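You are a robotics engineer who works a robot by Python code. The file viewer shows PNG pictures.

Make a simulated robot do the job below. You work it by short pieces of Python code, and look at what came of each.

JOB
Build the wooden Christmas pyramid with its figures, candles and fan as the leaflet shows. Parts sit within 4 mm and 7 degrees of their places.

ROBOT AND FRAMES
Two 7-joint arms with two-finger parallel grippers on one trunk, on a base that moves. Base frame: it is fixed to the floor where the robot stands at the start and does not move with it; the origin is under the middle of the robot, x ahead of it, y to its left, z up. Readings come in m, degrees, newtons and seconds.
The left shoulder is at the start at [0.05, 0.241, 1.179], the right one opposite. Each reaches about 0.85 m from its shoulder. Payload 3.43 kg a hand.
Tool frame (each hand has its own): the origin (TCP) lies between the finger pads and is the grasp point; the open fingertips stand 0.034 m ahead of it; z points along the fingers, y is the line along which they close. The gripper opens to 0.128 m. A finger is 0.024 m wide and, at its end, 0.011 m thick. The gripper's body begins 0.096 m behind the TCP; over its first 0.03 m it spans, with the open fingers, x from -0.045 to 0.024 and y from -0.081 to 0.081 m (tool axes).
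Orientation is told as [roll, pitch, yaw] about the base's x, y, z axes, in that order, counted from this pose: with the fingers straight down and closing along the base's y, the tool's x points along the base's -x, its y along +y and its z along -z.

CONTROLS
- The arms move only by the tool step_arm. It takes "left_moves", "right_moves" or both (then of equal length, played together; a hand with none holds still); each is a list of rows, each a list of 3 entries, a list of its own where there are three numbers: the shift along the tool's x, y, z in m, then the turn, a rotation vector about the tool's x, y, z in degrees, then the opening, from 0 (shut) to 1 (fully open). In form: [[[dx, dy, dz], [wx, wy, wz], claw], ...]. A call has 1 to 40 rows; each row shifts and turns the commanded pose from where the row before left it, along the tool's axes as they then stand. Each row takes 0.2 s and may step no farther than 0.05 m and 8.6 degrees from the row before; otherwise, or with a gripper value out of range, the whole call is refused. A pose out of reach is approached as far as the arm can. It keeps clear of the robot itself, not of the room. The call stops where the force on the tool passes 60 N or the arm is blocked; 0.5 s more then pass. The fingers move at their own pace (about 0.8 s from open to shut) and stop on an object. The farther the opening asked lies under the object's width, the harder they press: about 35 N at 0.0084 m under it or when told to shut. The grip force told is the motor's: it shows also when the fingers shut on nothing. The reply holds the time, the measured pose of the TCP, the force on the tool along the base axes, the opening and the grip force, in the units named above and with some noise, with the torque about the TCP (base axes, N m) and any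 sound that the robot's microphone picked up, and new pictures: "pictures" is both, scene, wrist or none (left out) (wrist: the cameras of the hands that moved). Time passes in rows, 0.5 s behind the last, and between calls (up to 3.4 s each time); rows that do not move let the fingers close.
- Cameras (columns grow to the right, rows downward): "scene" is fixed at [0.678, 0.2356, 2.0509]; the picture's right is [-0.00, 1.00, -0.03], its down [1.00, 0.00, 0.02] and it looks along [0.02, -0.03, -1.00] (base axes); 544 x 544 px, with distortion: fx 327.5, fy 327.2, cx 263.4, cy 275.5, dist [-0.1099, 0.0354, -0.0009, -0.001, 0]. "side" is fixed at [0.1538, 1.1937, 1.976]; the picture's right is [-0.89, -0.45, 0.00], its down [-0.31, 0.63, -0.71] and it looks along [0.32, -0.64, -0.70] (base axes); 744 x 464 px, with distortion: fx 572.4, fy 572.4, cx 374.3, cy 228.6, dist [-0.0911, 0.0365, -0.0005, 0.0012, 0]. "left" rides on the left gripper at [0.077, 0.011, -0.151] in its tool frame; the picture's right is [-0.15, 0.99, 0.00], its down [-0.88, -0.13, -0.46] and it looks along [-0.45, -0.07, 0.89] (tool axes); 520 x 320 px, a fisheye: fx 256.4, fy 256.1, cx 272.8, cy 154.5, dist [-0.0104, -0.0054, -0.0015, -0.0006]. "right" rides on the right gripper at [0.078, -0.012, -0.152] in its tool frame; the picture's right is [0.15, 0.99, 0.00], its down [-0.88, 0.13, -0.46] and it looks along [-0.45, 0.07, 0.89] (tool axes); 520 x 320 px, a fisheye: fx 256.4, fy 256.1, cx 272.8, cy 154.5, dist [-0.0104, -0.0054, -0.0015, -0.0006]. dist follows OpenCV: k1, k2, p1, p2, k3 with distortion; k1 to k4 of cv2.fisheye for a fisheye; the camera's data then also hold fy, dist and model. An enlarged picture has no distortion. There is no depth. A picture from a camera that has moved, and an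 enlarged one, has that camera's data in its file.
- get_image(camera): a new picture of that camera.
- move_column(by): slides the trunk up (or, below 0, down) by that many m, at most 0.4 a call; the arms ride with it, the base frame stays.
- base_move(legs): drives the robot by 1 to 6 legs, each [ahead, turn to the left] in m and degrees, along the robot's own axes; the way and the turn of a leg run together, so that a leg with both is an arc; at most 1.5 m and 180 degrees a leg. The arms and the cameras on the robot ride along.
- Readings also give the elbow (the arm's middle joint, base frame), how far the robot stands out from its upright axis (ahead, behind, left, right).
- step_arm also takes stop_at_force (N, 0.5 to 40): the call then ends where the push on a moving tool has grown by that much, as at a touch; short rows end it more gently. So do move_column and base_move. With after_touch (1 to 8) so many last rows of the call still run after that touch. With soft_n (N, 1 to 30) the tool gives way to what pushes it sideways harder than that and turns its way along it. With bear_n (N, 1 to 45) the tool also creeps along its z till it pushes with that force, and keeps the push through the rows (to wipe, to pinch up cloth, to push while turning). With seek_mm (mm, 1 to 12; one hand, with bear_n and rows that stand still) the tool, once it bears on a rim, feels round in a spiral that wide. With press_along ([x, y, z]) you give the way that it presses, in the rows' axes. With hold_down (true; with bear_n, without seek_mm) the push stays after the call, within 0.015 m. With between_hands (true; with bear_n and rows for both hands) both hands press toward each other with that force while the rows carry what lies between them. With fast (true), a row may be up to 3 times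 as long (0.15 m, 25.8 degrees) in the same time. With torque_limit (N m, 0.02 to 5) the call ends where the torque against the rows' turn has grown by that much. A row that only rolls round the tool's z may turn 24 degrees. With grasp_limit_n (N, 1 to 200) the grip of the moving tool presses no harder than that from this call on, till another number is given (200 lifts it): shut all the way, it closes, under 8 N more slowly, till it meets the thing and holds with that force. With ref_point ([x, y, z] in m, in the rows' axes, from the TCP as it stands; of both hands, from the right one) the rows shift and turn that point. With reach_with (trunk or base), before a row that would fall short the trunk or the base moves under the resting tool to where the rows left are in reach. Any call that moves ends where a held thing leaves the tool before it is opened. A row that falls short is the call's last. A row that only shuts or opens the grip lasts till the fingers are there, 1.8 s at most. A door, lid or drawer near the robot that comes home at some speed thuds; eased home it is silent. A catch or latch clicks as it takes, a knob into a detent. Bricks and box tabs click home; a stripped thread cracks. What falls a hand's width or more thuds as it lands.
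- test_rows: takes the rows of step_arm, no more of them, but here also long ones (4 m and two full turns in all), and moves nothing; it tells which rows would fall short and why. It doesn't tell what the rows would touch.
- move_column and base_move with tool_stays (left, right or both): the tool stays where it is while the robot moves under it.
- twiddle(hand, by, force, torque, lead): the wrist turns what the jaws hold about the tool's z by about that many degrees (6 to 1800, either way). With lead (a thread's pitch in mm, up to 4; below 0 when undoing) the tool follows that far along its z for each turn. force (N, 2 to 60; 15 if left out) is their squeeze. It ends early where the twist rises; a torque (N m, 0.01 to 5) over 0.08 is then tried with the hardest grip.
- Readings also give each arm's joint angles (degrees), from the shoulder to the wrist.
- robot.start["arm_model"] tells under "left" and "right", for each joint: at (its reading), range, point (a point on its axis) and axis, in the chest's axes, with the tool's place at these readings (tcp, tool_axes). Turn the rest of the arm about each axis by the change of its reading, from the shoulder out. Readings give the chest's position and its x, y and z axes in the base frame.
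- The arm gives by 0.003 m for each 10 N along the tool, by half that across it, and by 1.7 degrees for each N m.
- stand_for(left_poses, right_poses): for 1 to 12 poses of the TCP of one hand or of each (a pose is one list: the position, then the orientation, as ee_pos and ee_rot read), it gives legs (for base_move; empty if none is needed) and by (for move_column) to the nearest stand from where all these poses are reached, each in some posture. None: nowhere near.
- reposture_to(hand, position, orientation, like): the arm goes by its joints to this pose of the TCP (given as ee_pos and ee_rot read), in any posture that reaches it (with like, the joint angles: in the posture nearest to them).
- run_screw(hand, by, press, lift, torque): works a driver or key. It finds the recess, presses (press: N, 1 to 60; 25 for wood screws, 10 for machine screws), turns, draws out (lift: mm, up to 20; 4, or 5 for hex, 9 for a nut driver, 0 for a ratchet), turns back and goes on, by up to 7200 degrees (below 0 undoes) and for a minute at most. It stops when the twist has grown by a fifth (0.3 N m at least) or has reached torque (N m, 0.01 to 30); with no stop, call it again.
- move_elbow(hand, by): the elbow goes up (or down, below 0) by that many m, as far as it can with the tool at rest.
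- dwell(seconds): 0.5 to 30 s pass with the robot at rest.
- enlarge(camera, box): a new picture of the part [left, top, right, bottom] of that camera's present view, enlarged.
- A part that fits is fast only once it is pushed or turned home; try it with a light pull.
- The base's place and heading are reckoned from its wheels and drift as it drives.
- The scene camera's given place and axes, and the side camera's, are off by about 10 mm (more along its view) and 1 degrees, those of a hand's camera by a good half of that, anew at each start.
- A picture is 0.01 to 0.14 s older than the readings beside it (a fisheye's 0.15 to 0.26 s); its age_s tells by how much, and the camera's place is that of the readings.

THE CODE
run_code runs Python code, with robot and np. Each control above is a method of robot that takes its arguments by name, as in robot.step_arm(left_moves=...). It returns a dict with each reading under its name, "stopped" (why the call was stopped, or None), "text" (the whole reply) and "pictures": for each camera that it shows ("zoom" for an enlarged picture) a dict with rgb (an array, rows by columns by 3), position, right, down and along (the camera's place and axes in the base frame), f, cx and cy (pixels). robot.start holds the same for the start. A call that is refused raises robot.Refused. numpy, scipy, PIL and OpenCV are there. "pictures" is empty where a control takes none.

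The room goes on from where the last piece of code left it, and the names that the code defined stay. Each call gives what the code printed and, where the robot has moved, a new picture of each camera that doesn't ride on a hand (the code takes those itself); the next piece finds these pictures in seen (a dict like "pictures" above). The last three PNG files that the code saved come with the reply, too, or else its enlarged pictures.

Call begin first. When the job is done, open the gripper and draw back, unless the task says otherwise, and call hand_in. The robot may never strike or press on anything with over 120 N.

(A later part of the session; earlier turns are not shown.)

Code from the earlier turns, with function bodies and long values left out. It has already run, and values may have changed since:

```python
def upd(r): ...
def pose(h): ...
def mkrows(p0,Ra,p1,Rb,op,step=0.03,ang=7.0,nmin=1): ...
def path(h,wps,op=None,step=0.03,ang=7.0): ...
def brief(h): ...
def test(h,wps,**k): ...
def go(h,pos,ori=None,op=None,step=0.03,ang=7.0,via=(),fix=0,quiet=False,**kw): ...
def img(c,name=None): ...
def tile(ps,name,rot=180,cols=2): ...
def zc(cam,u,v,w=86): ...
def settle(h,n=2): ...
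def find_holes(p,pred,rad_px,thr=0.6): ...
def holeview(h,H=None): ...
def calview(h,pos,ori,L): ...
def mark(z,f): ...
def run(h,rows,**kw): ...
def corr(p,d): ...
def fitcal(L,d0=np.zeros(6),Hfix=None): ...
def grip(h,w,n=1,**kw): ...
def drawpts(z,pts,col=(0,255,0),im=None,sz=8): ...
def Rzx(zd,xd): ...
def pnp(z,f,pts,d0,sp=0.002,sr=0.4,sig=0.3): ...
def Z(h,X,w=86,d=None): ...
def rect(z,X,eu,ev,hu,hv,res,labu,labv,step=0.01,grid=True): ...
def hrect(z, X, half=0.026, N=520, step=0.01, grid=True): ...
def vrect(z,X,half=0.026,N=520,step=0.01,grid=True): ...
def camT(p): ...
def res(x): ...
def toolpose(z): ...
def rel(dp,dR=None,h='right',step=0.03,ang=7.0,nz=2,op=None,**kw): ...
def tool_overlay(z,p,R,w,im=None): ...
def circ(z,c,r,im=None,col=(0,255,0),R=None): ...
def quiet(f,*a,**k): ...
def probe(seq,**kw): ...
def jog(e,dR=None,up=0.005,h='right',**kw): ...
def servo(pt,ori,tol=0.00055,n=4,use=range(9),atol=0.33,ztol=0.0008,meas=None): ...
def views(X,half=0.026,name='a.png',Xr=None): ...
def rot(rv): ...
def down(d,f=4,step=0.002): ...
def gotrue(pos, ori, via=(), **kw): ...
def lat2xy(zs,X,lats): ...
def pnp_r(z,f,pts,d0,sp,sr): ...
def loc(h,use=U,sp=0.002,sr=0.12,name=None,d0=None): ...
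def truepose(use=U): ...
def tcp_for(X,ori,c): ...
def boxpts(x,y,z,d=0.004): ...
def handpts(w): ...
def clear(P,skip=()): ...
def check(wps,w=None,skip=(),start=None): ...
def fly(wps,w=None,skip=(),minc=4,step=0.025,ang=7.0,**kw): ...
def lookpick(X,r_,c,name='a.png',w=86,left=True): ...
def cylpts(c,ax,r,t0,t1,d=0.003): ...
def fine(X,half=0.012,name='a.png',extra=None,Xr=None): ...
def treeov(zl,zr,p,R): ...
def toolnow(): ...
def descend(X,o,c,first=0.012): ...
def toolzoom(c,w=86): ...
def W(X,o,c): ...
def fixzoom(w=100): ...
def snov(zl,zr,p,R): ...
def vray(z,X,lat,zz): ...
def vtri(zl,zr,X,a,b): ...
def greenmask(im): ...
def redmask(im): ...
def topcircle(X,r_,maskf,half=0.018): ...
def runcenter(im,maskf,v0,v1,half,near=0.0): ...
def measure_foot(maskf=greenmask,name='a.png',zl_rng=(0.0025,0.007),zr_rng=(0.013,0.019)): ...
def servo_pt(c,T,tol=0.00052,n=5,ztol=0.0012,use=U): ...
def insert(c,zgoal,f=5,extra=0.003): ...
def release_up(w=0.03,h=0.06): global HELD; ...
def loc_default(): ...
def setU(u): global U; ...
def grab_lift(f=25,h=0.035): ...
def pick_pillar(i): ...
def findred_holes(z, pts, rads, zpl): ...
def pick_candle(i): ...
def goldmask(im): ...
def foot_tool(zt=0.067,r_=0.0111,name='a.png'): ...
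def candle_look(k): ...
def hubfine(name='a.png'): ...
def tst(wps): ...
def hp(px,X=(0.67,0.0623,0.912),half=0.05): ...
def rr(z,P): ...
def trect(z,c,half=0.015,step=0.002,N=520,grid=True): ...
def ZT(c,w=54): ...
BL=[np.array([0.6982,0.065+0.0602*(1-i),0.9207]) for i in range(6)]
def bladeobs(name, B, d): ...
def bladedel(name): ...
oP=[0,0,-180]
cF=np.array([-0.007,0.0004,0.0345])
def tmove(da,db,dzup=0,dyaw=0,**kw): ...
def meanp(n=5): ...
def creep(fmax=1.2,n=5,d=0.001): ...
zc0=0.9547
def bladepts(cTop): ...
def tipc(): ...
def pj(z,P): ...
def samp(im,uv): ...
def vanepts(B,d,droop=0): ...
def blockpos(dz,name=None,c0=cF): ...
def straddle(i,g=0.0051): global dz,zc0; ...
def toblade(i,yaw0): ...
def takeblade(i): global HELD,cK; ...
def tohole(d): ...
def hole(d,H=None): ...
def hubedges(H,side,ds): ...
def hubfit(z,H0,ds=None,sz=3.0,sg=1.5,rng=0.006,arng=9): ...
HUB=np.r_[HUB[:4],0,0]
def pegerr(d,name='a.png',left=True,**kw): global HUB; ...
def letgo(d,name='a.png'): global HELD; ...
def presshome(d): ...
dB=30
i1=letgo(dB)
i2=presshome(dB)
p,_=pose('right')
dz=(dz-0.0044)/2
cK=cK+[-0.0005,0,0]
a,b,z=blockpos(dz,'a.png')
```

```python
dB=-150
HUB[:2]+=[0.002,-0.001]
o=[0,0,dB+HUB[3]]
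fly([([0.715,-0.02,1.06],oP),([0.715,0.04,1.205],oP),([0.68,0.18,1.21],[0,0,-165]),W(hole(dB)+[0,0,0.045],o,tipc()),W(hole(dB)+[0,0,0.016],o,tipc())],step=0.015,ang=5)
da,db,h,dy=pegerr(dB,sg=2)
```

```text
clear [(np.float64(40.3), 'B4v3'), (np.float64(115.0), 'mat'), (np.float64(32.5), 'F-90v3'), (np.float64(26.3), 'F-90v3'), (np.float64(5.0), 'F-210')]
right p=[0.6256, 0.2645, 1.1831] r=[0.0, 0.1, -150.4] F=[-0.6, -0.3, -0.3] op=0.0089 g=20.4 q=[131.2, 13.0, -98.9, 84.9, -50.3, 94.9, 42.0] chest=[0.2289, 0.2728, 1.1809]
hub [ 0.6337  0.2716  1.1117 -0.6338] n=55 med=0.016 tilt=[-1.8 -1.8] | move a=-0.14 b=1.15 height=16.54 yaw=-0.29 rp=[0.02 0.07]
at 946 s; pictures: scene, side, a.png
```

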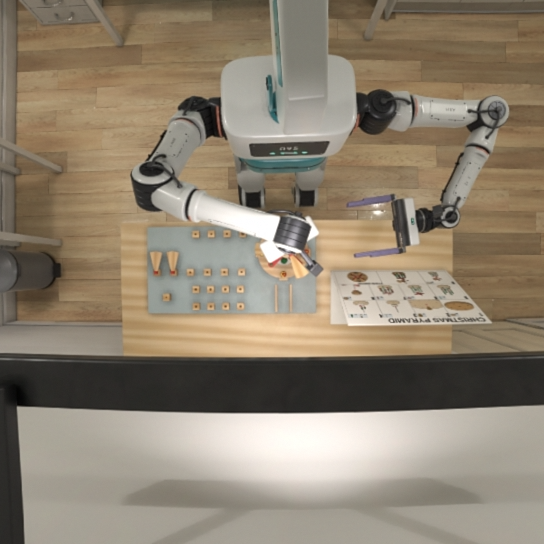

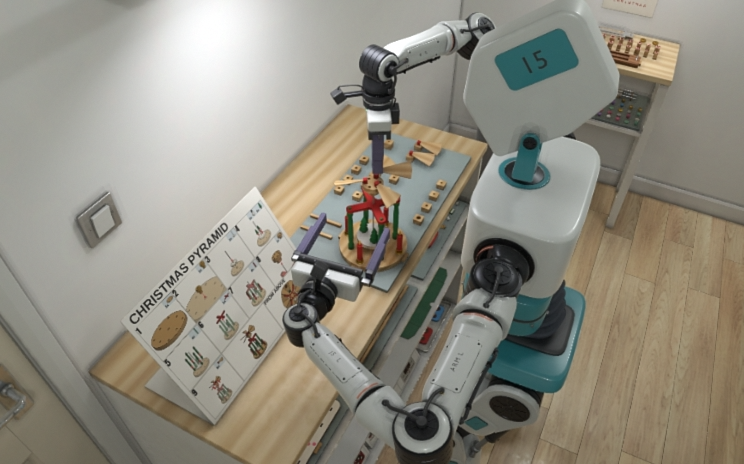

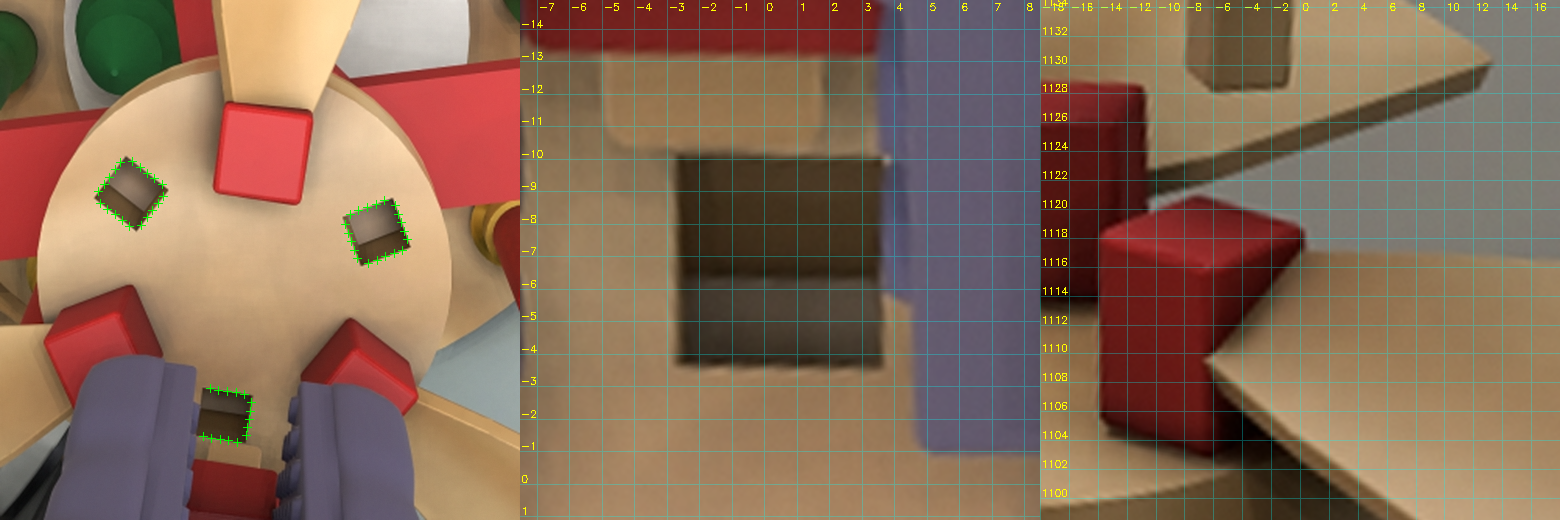

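```python
tmove(da,db,9-h)
da,db,h,dy=pegerr(dB,None,sg=0.5,rng=0.003,arng=3)
tmove(da if abs(da)>0.4 else 0,db if abs(db)>0.4 else 0,2.5-h,stop_at_force=3)
da,db,h,dy=pegerr(dB,sz=0.7,sg=0.3,rng=0.003,arng=3)
```

```text
hub [ 0.6339  0.2713  1.1121 -0.7126] n=49 med=0.019 tilt=[-1.9 -1.4] | move a=0.58 b=-0.24 height=8.63 yaw=-0.42 rp=[-0.    0.07]
hub [ 0.6344  0.272   1.1115 -0.8397] n=46 med=0.019 tilt=[-1.8 -1.3] | move a=-0.73 b=-0.48 height=2.07 yaw=-0.41 rp=[-0.02  0.04]
at 948 s; pictures: scene, side, a.png
```

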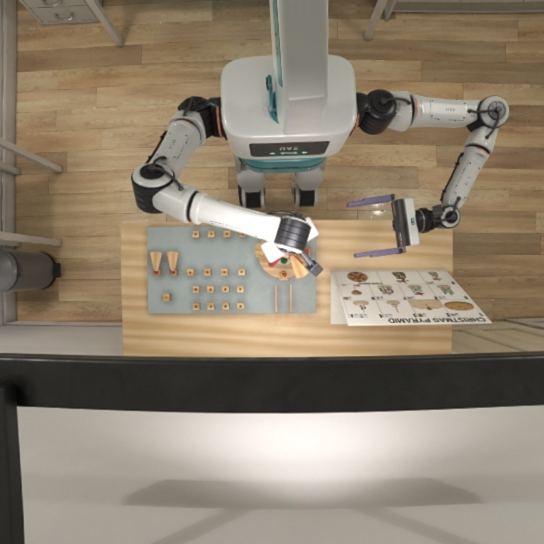

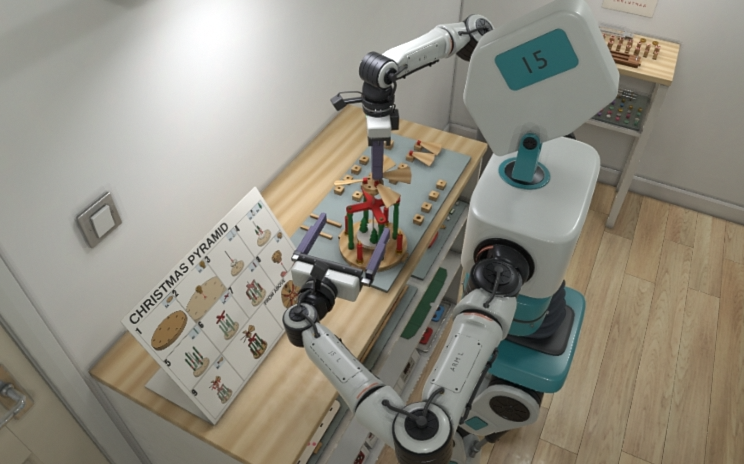

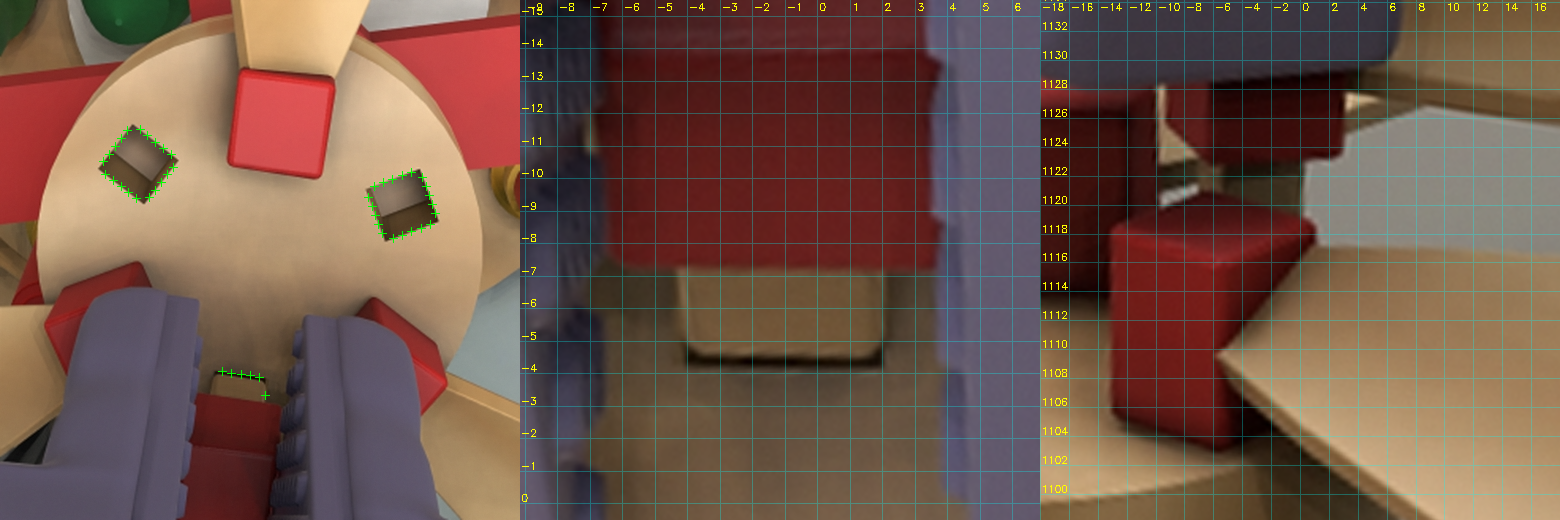

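```python
tmove(-0.9,-0.2)
da,db,h,dy=pegerr(dB,sz=0.7,sg=0.3,rng=0.003,arng=3)
```

```text
hub [ 0.6345  0.273   1.1123 -0.7979] n=47 med=0.019 tilt=[-1.9 -1.3] | move a=0.53 b=-0.03 height=2.99 yaw=-0.37 rp=[-0.09 -0.02]
at 949 s; pictures: scene, side, a.png
```

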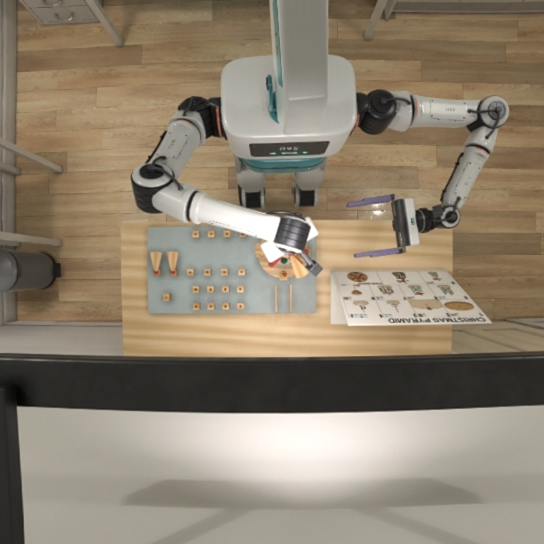

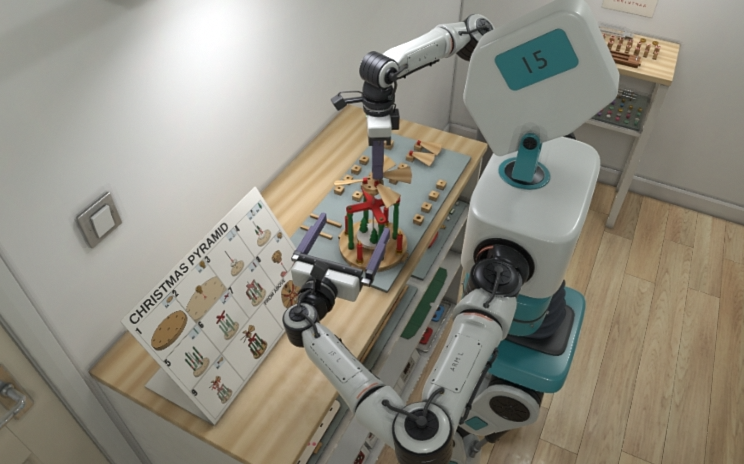

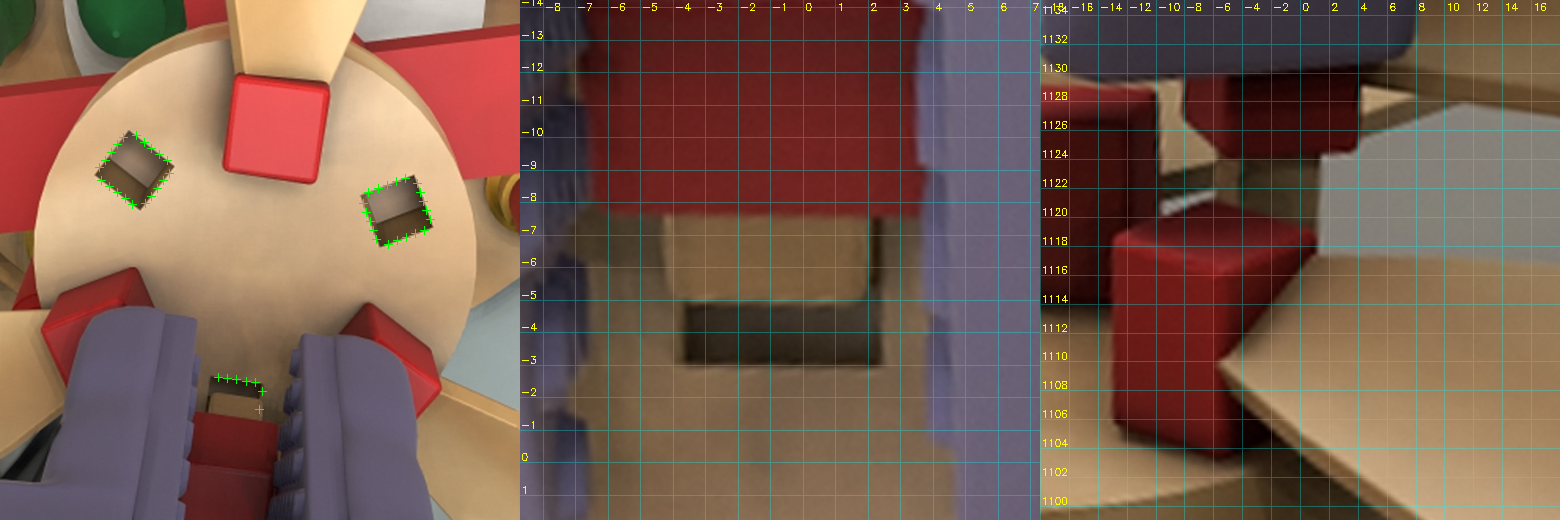

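```python
r=down(0.0095,f=2,step=0.001)
da,db,h,dy=pegerr(dB,sz=2,sg=2,rng=0.003,arng=3)
```

```text
right p=[0.6246, 0.2661, 1.16] r=[0.0, 0.1, -150.4] F=[-0.8, -0.3, 1.0] op=0.0089 g=19.9 q=[129.6, 13.5, -99.8, 88.2, -51.8, 92.0, 43.5] chest=[0.2288, 0.2728, 1.1809] [0.0, -0.04, 0.01]
hub [ 0.636   0.2718  1.1116 -0.4305] n=45 med=0.014 tilt=[-0.4 -0.1] | move a=0.57 b=-0.30 height=-6.21 yaw=-0.07 rp=[0.02 0.08]
at 952 s; pictures: scene, side, a.png
```

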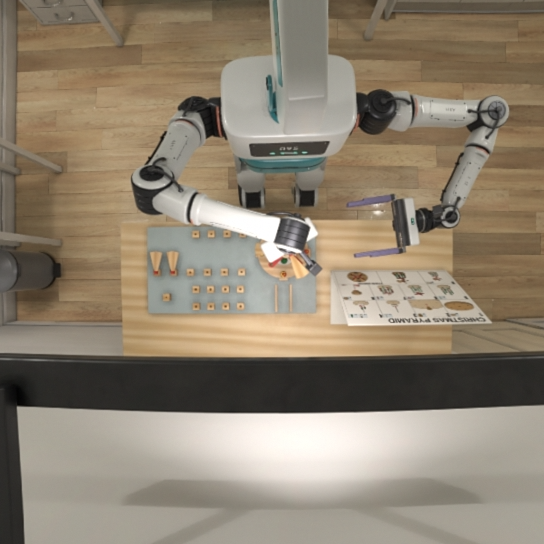

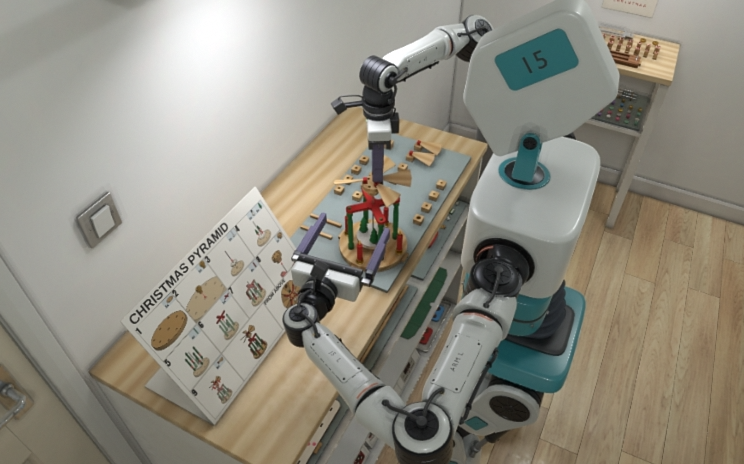

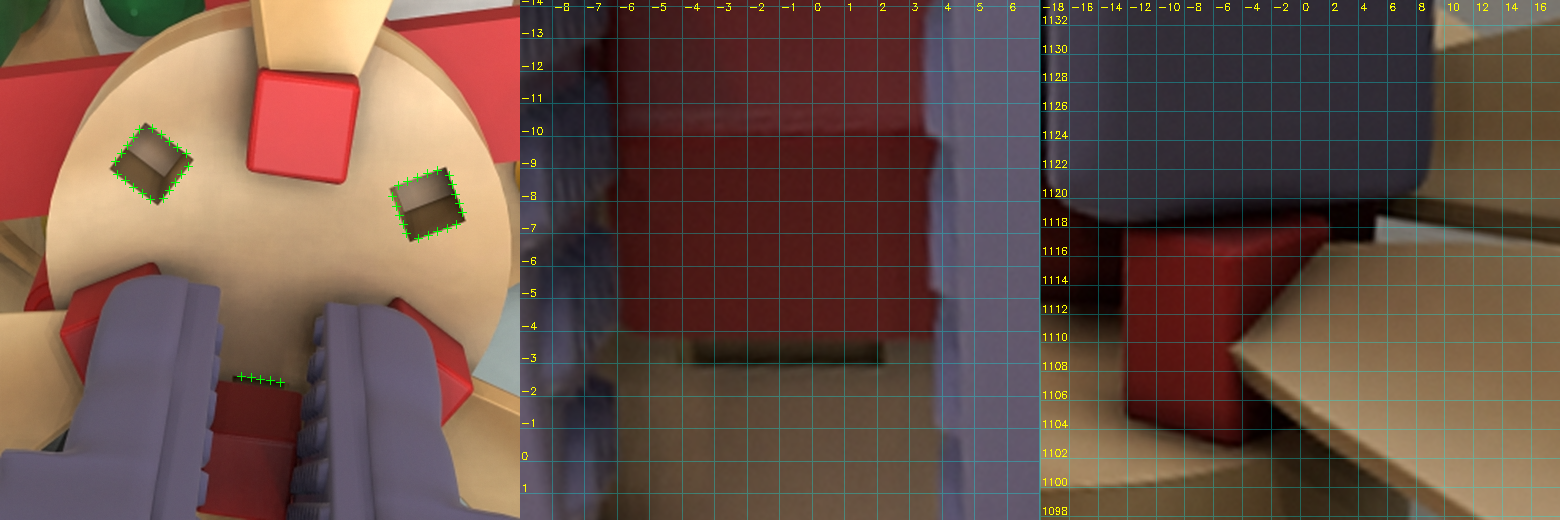

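```python
i1=letgo(dB);tile(i1,'a.png')
```

```text
right p=[0.6242, 0.265, 1.1717] r=[0.0, 0.1, -150.4] F=[0.3, -0.3, -0.7] op=0.0133 g=0.1 q=[130.4, 13.3, -99.1, 86.6, -51.1, 93.6, 42.9] chest=[0.2289, 0.2728, 1.1809]
at 955 s; pictures: scene, side, a.png
```

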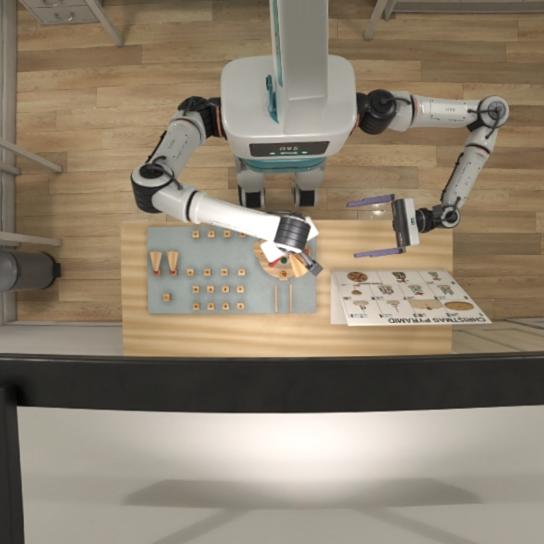

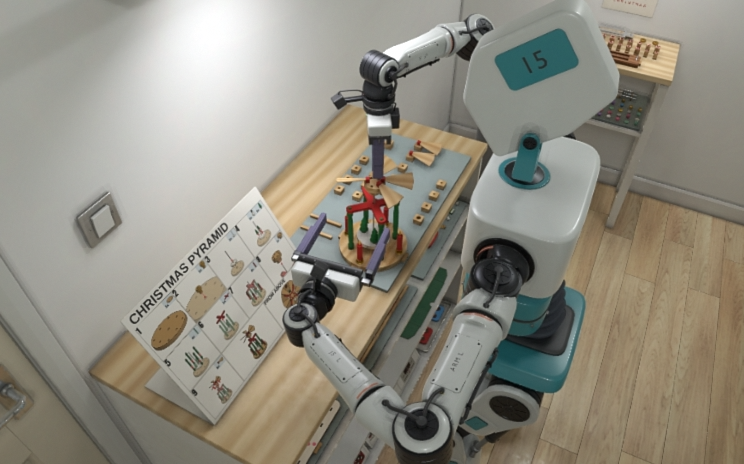

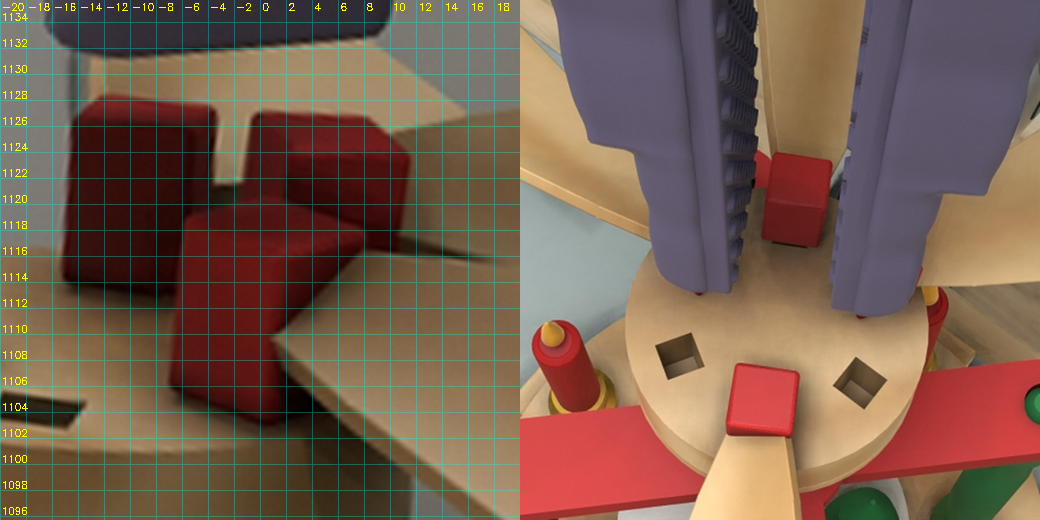

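```python
tmove(-2.5,0)
i2=presshome(dB);tile(i2,'b.png')
da,db,h,dy=pegerr(dB,None,sg=3)
```

```text
>> stopped in row 16 (right hand): the force on the tool changed by as much as was asked; the commanded pose now lies on the row's line, as far along as the tool got
STOPPED stopped in row 16 (right hand): the force on the tool changed by as much as was asked; the commanded pose now lies on the row's line, as far along as the tool got
right p=[0.62, 0.2633, 1.1596] r=[0.0, 0.1, -150.4] F=[-0.1, -0.4, 0.5] op=0.0 g=19.5 q=[130.5, 14.3, -100.4, 89.8, -51.1, 91.1, 43.8] chest=[0.2287, 0.2731, 1.1819] [0.01, -0.04, -0.03]
hub [ 0.6322  0.2702  1.1106 -0.3037] n=40 med=0.015 tilt=[3.4 0.8] | move a=1.88 b=-1.14 height=14.94 yaw=0.05 rp=[-0.02  0.12]
at 965 s; pictures: scene, side, b.png
```

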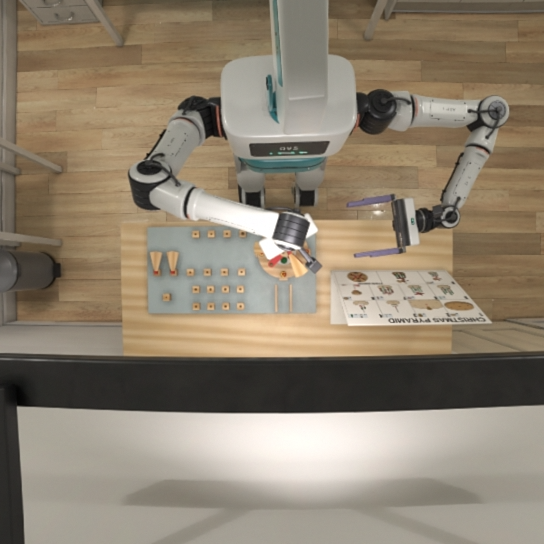

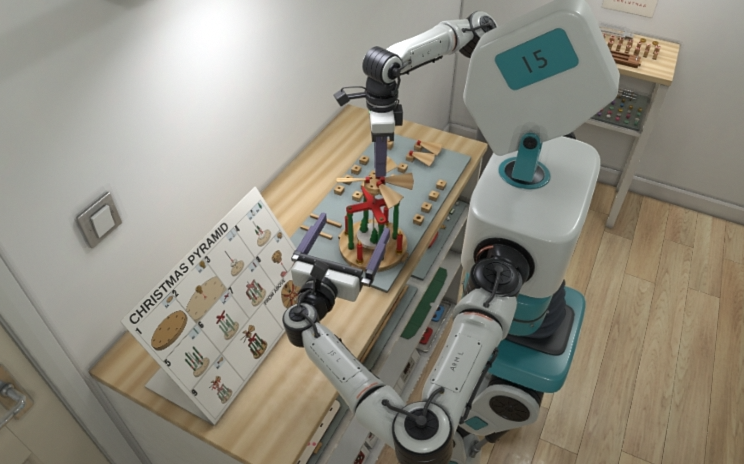

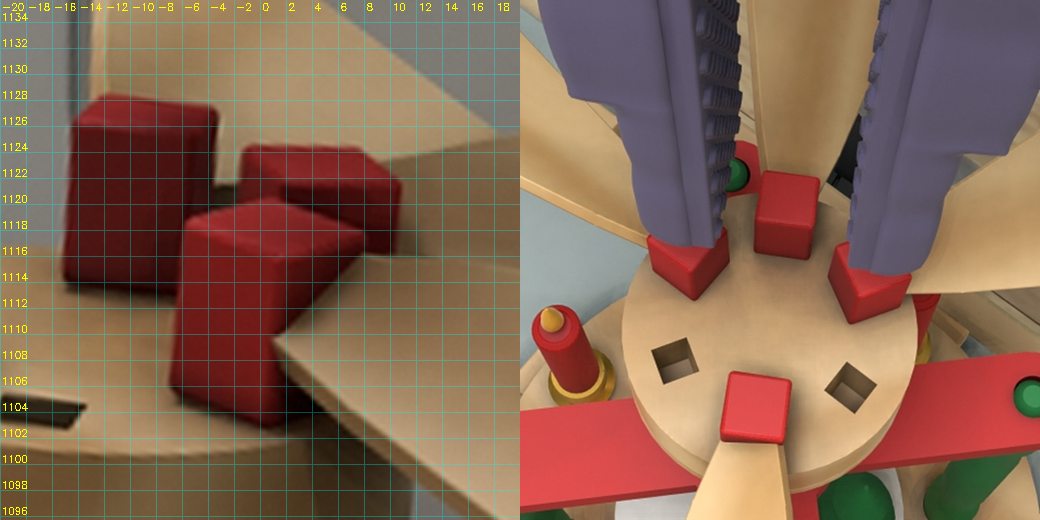

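```python
p,_=pose('right')
fly([([p[0],p[1],1.2],[0,0,-150.4]),([0.68,0.10,1.2],[0,0,-165]),([0.705,-0.06,1.10],oP),W(BL[4]+[0,0,0.03],oP,cF),W(BL[4]+[0,0,0.009],oP,cF)],w=0.018)
straddle(4,g=0.0043)
```

```text
clear [(np.float64(19.8), 'F-90'), (np.float64(34.7), 'F-90v3'), (np.float64(72.3), 'F-90v3'), (np.float64(30.1), 'B4'), (np.float64(9.4), 'B4')]
right p=[0.7044, -0.1158, 0.9639] r=[0.3, -0.1, -179.9] F=[0.7, -0.3, 0.2] op=0.0181 g=0.0 q=[115.9, 63.6, -121.1, 93.8, -79.4, 82.1, 27.4] chest=[0.2288, 0.2731, 1.1816]
block a=-6.38 b=-0.75 width=10.04 len=14.94 yaw=[ 0.   0.  -0.3]
   >> stopped in row 13 (right hand): the force on the tool changed by as much as was asked; the commanded pose now lies on the row's line, as far along as the tool got
STOPPED stopped in row 13 (right hand): the force on the tool changed by as much as was asked; the commanded pose now lies on the row's line, as far along as the tool got
right p=[0.7056, -0.1157, 0.9553] r=[0.3, -0.1, -179.9] F=[-0.7, -0.4, -0.1] op=0.0 g=0.2 q=[115.6, 63.0, -122.6, 93.4, -79.3, 80.3, 27.3] chest=[0.2288, 0.2731, 1.1823] [0.02, -0.05, -0.01]
dz 0.0029000000000000137
block a=-8.69 b=-0.95 width=10.10 len=15.29 yaw=[ 0.6 -0.1 -0.2]
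block a=-6.33 b=0.06 width=10.04 len=15.06 yaw=[ 0.6  0.  -0.5]
dz -0.0036000000000000476 right p=[0.704, -0.1169, 0.9517] r=[0.3, -0.1, -179.9] F=[-0.7, 0.4, 0.1] op=0.018 g=0.1 q=[115.3, 63.4, -122.6, 93.8, -79.7, 79.9, 27.4] chest=[0.2288, 0.2731, 1.1823]
block a=-6.67 b=0.00 width=9.92 len=15.29 yaw=[ 0.6  0.  -0. ]
at 983 s; pictures: scene, side, a.png
```

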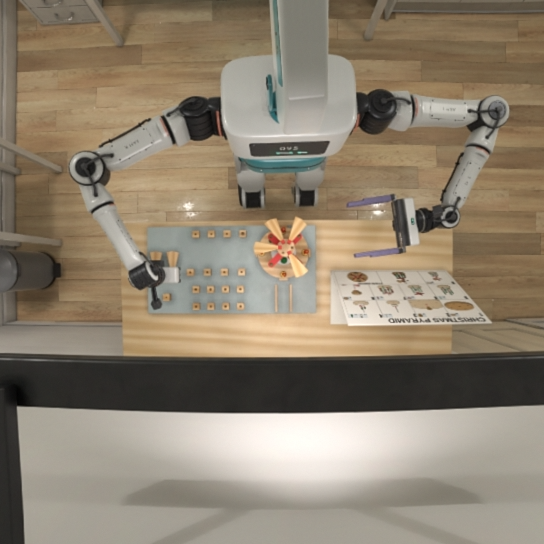

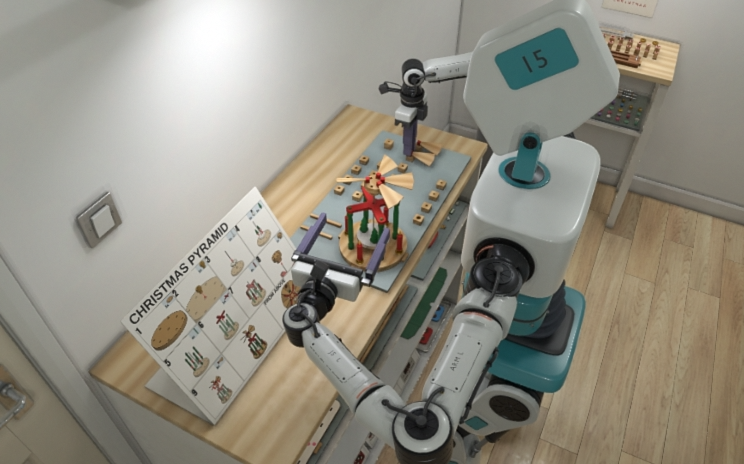

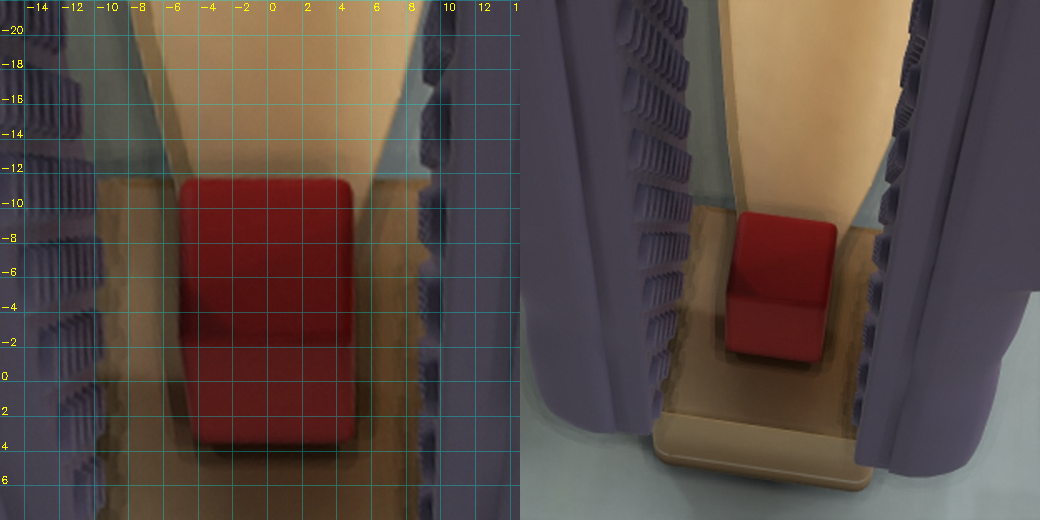

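```python
dz=-0.004
z=takeblade(4)
cK=cK+[-0.0005,0,0]
a0,_,_=blockpos(dz);robot.dwell(seconds=3);a,b,z=blockpos(dz,'b.png');assert abs(a-a0)<0.2
dB=-30
HUB[:2]+=[-0.001,-0.0005]
o=[0,0,dB+HUB[3]]
fly([([0.715,-0.06,1.06],oP),([0.715,0.03,1.205],oP),([0.69,0.15,1.21],[0,0,-105]),W(hole(dB)+[0,0,0.045],o,tipc()),W(hole(dB)+[0,0,0.017],o,tipc())],step=0.015,ang=5)
da,db,h,dy=pegerr(dB,sg=0.3,sz=1.5)
```

```text
right p=[0.704, -0.1169, 0.9519] r=[0.3, -0.1, -180.0] F=[0.5, 0.1, 0.6] op=0.0089 g=20.5 q=[115.3, 63.5, -122.6, 93.8, -79.7, 79.9, 27.4] chest=[0.2288, 0.2731, 1.1823]
block a=-6.44 b=-0.60 width=8.71 len=15.23 yaw=[ 1.3 -0.  -0. ]
block a=-6.44 b=-0.54 width=8.48 len=15.12 yaw=[ 2.9 -0.  -0. ]
block a=-6.44 b=-0.54 width=8.48 len=15.12 yaw=[ 2.8 -0.  -0. ]
block a=-6.44 b=-0.54 width=8.48 len=15.12 yaw=[ 3.2 -0.  -0. ]
clear [(np.float64(39.4), 'B5v3'), (np.float64(115.0), 'mat'), (np.float64(55.6), 'F-90v3'), (np.float64(28.5), 'F-90v3'), (np.float64(5.2), 'F-90')]
right p=[0.6384, 0.2629, 1.1833] r=[0.4, 0.0, -30.3] F=[0.5, 1.0, -0.7] op=0.0089 g=20.1 q=[123.3, 13.4, -89.8, 83.0, -58.3, 100.8, -75.7] chest=[0.2285, 0.2732, 1.1825]
hub [ 0.6315  0.2686  1.1112 -0.388 ] n=30 med=0.018 tilt=[3.4 0.8] | move a=-2.09 b=0.21 height=16.55 yaw=-0.10 rp=[0.32 0.12]
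at 1005 s; pictures: scene, side, b.png, a.png
```

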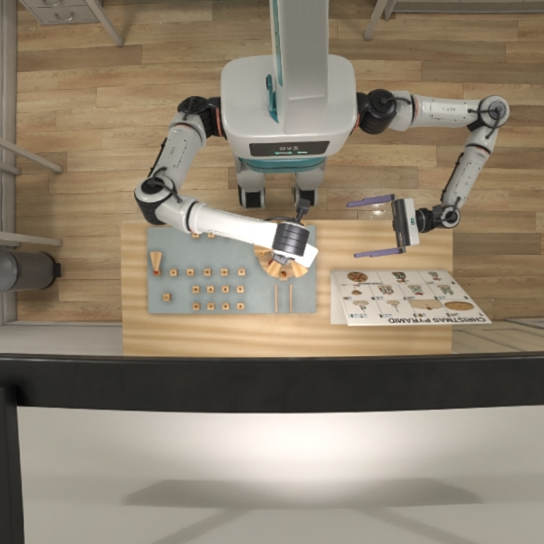

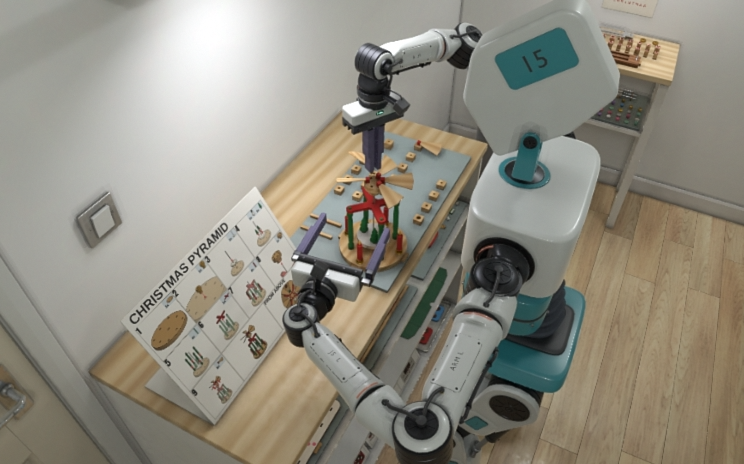

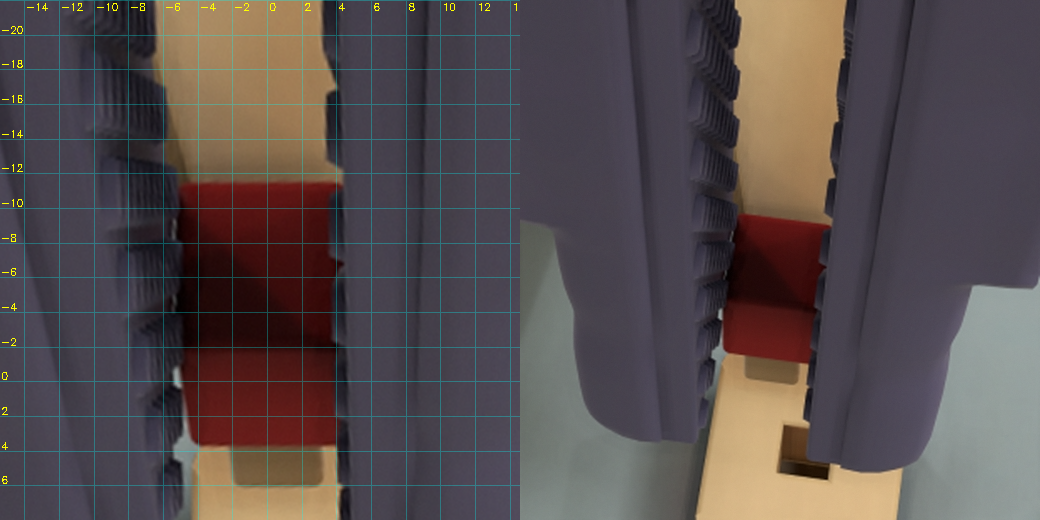

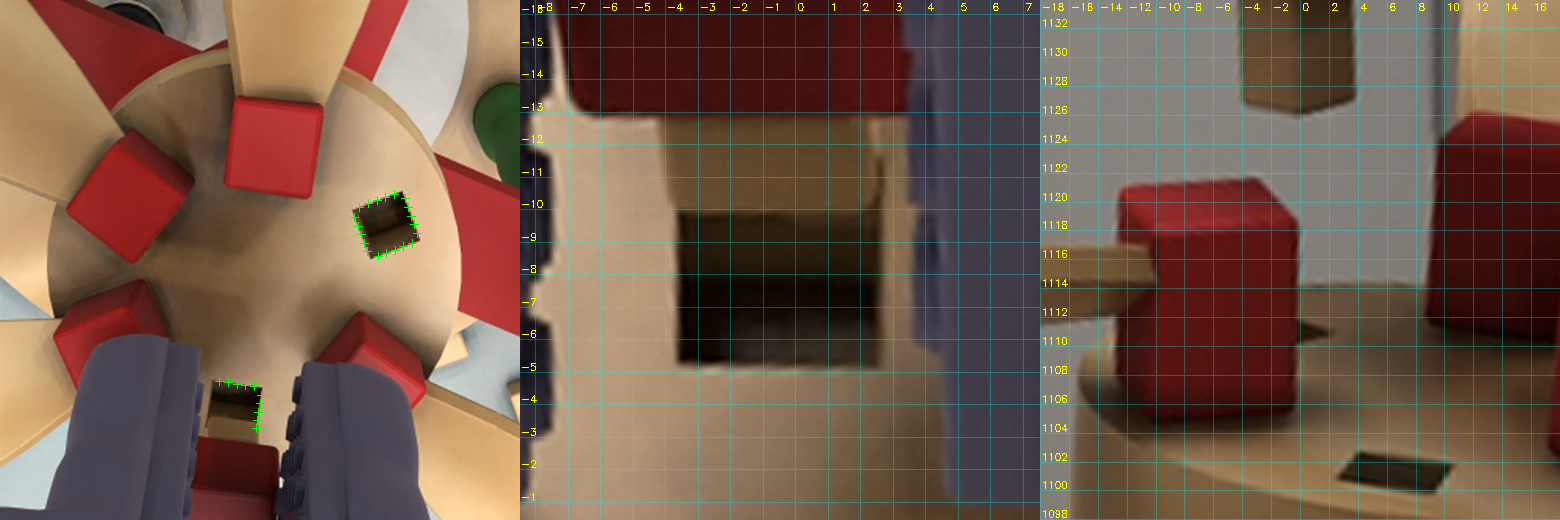

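```python
cK[1]=0.0001
tmove(da,db-0.57,9-h)
da,db,h,dy=pegerr(dB,None,sg=0.2,sz=0.7,rng=0.003,arng=1.5)
tmove(da if abs(da)>0.4 else 0,db if abs(db)>0.4 else 0,2.5-h,stop_at_force=3)
da,db,h,dy=pegerr(dB,sz=0.7,sg=0.2,rng=0.003,arng=1.5)
```

```text
hub [ 0.6307  0.27    1.1105 -0.4076] n=27 med=0.020 tilt=[3.4 0.8] | move a=-0.63 b=0.61 height=8.99 yaw=-0.13 rp=[0.26 0.12]
hub [ 0.631   0.2694  1.1121 -0.5149] n=29 med=0.020 tilt=[3.4 0.8] | move a=0.94 b=-0.01 height=2.24 yaw=-0.23 rp=[0.42 0.05]
at 1007 s; pictures: scene, side, a.png
```

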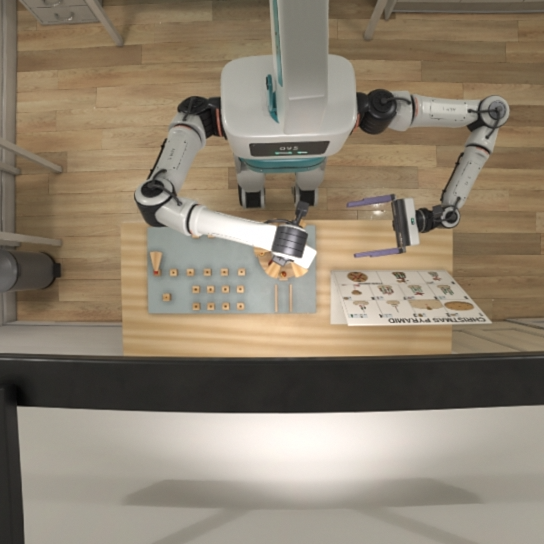

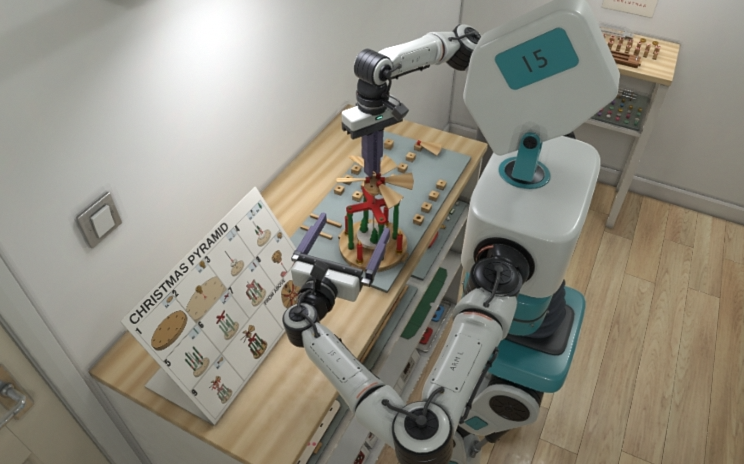

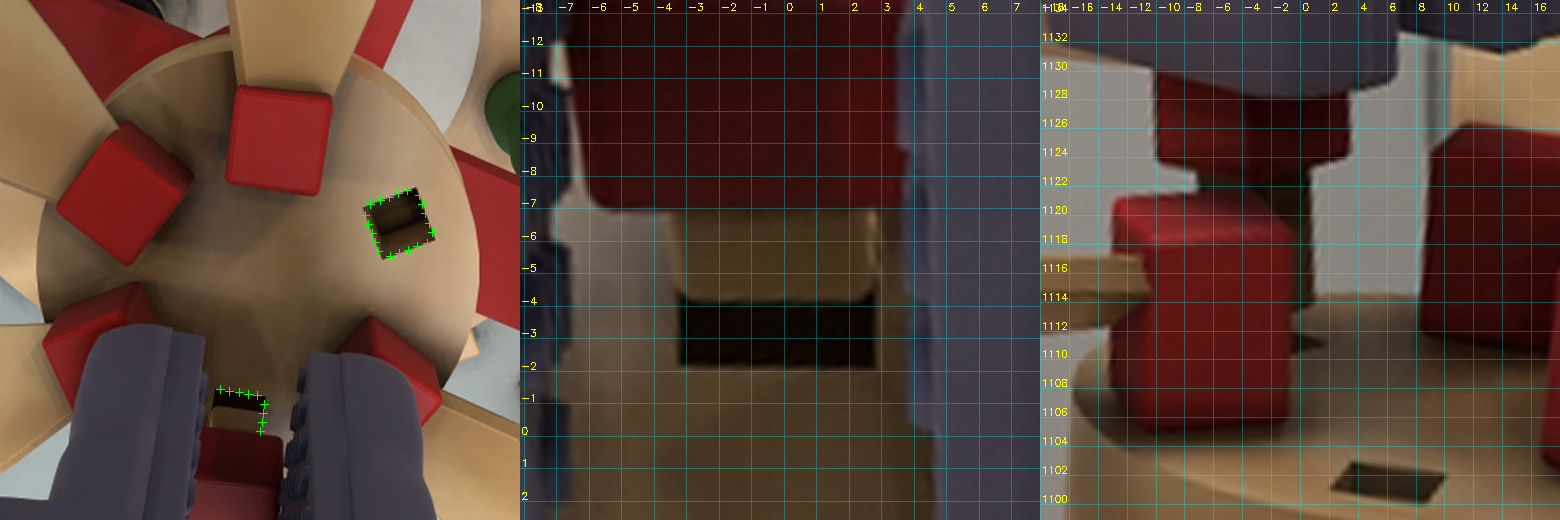

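```python
tmove(0.65,0)
da,db,h,dy=pegerr(dB,sz=0.7,sg=0.2,rng=0.003,arng=1.5)
```

```text
hub [ 0.6304  0.2697  1.1124 -0.2828] n=28 med=0.021 tilt=[3.4 0.8] | move a=-0.09 b=0.18 height=3.69 yaw=-0.04 rp=[0.28 0.13]
at 1008 s; pictures: scene, side, a.png
```

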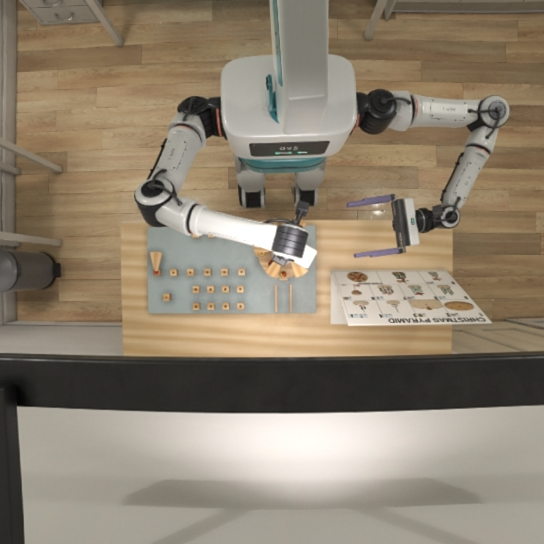

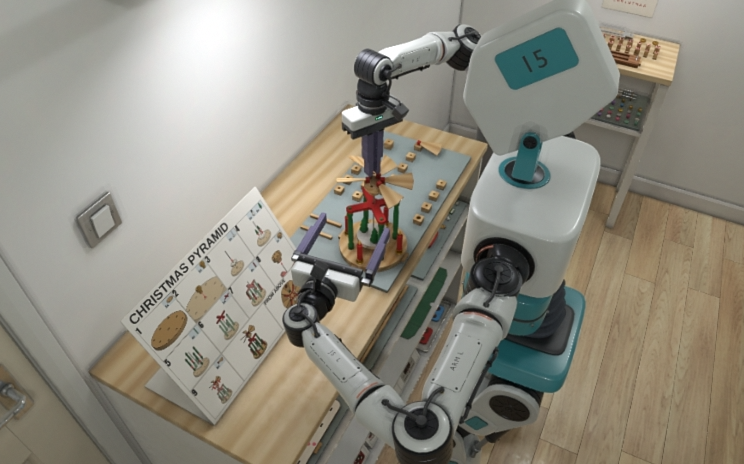

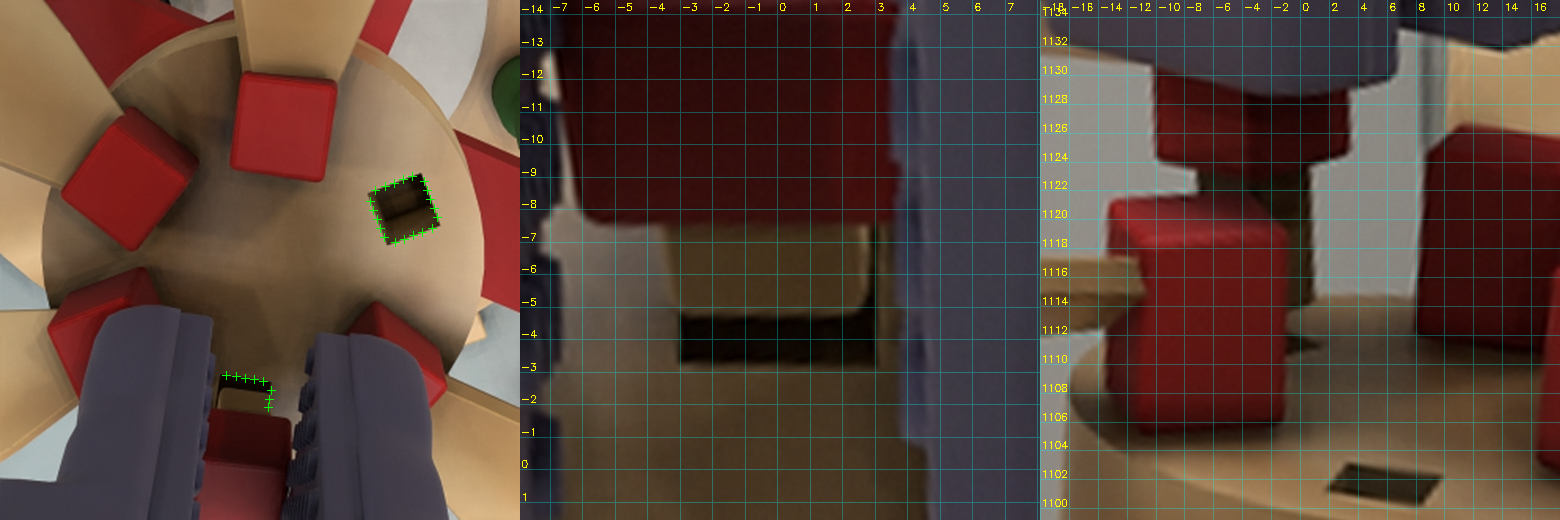

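```python
r=down(0.010,f=2,step=0.001)
da,db,h,dy=pegerr(dB,sz=1,sg=1.5,rng=0.003,arng=1.5)
```

```text
right p=[0.6395, 0.2632, 1.1598] r=[0.4, 0.0, -30.3] F=[0.2, 0.6, 0.4] op=0.0089 g=20.6 q=[121.3, 14.3, -90.7, 85.9, -60.1, 98.5, -74.8] chest=[0.2285, 0.2732, 1.1825] [0.0, -0.01, 0.01]
hub [ 0.6312  0.2683  1.111  -0.203 ] n=25 med=0.027 tilt=[-0.9  4.7] | move a=0.11 b=0.08 height=-4.25 yaw=0.12 rp=[0.26 0.06]
at 1011 s; pictures: scene, side, a.png
```

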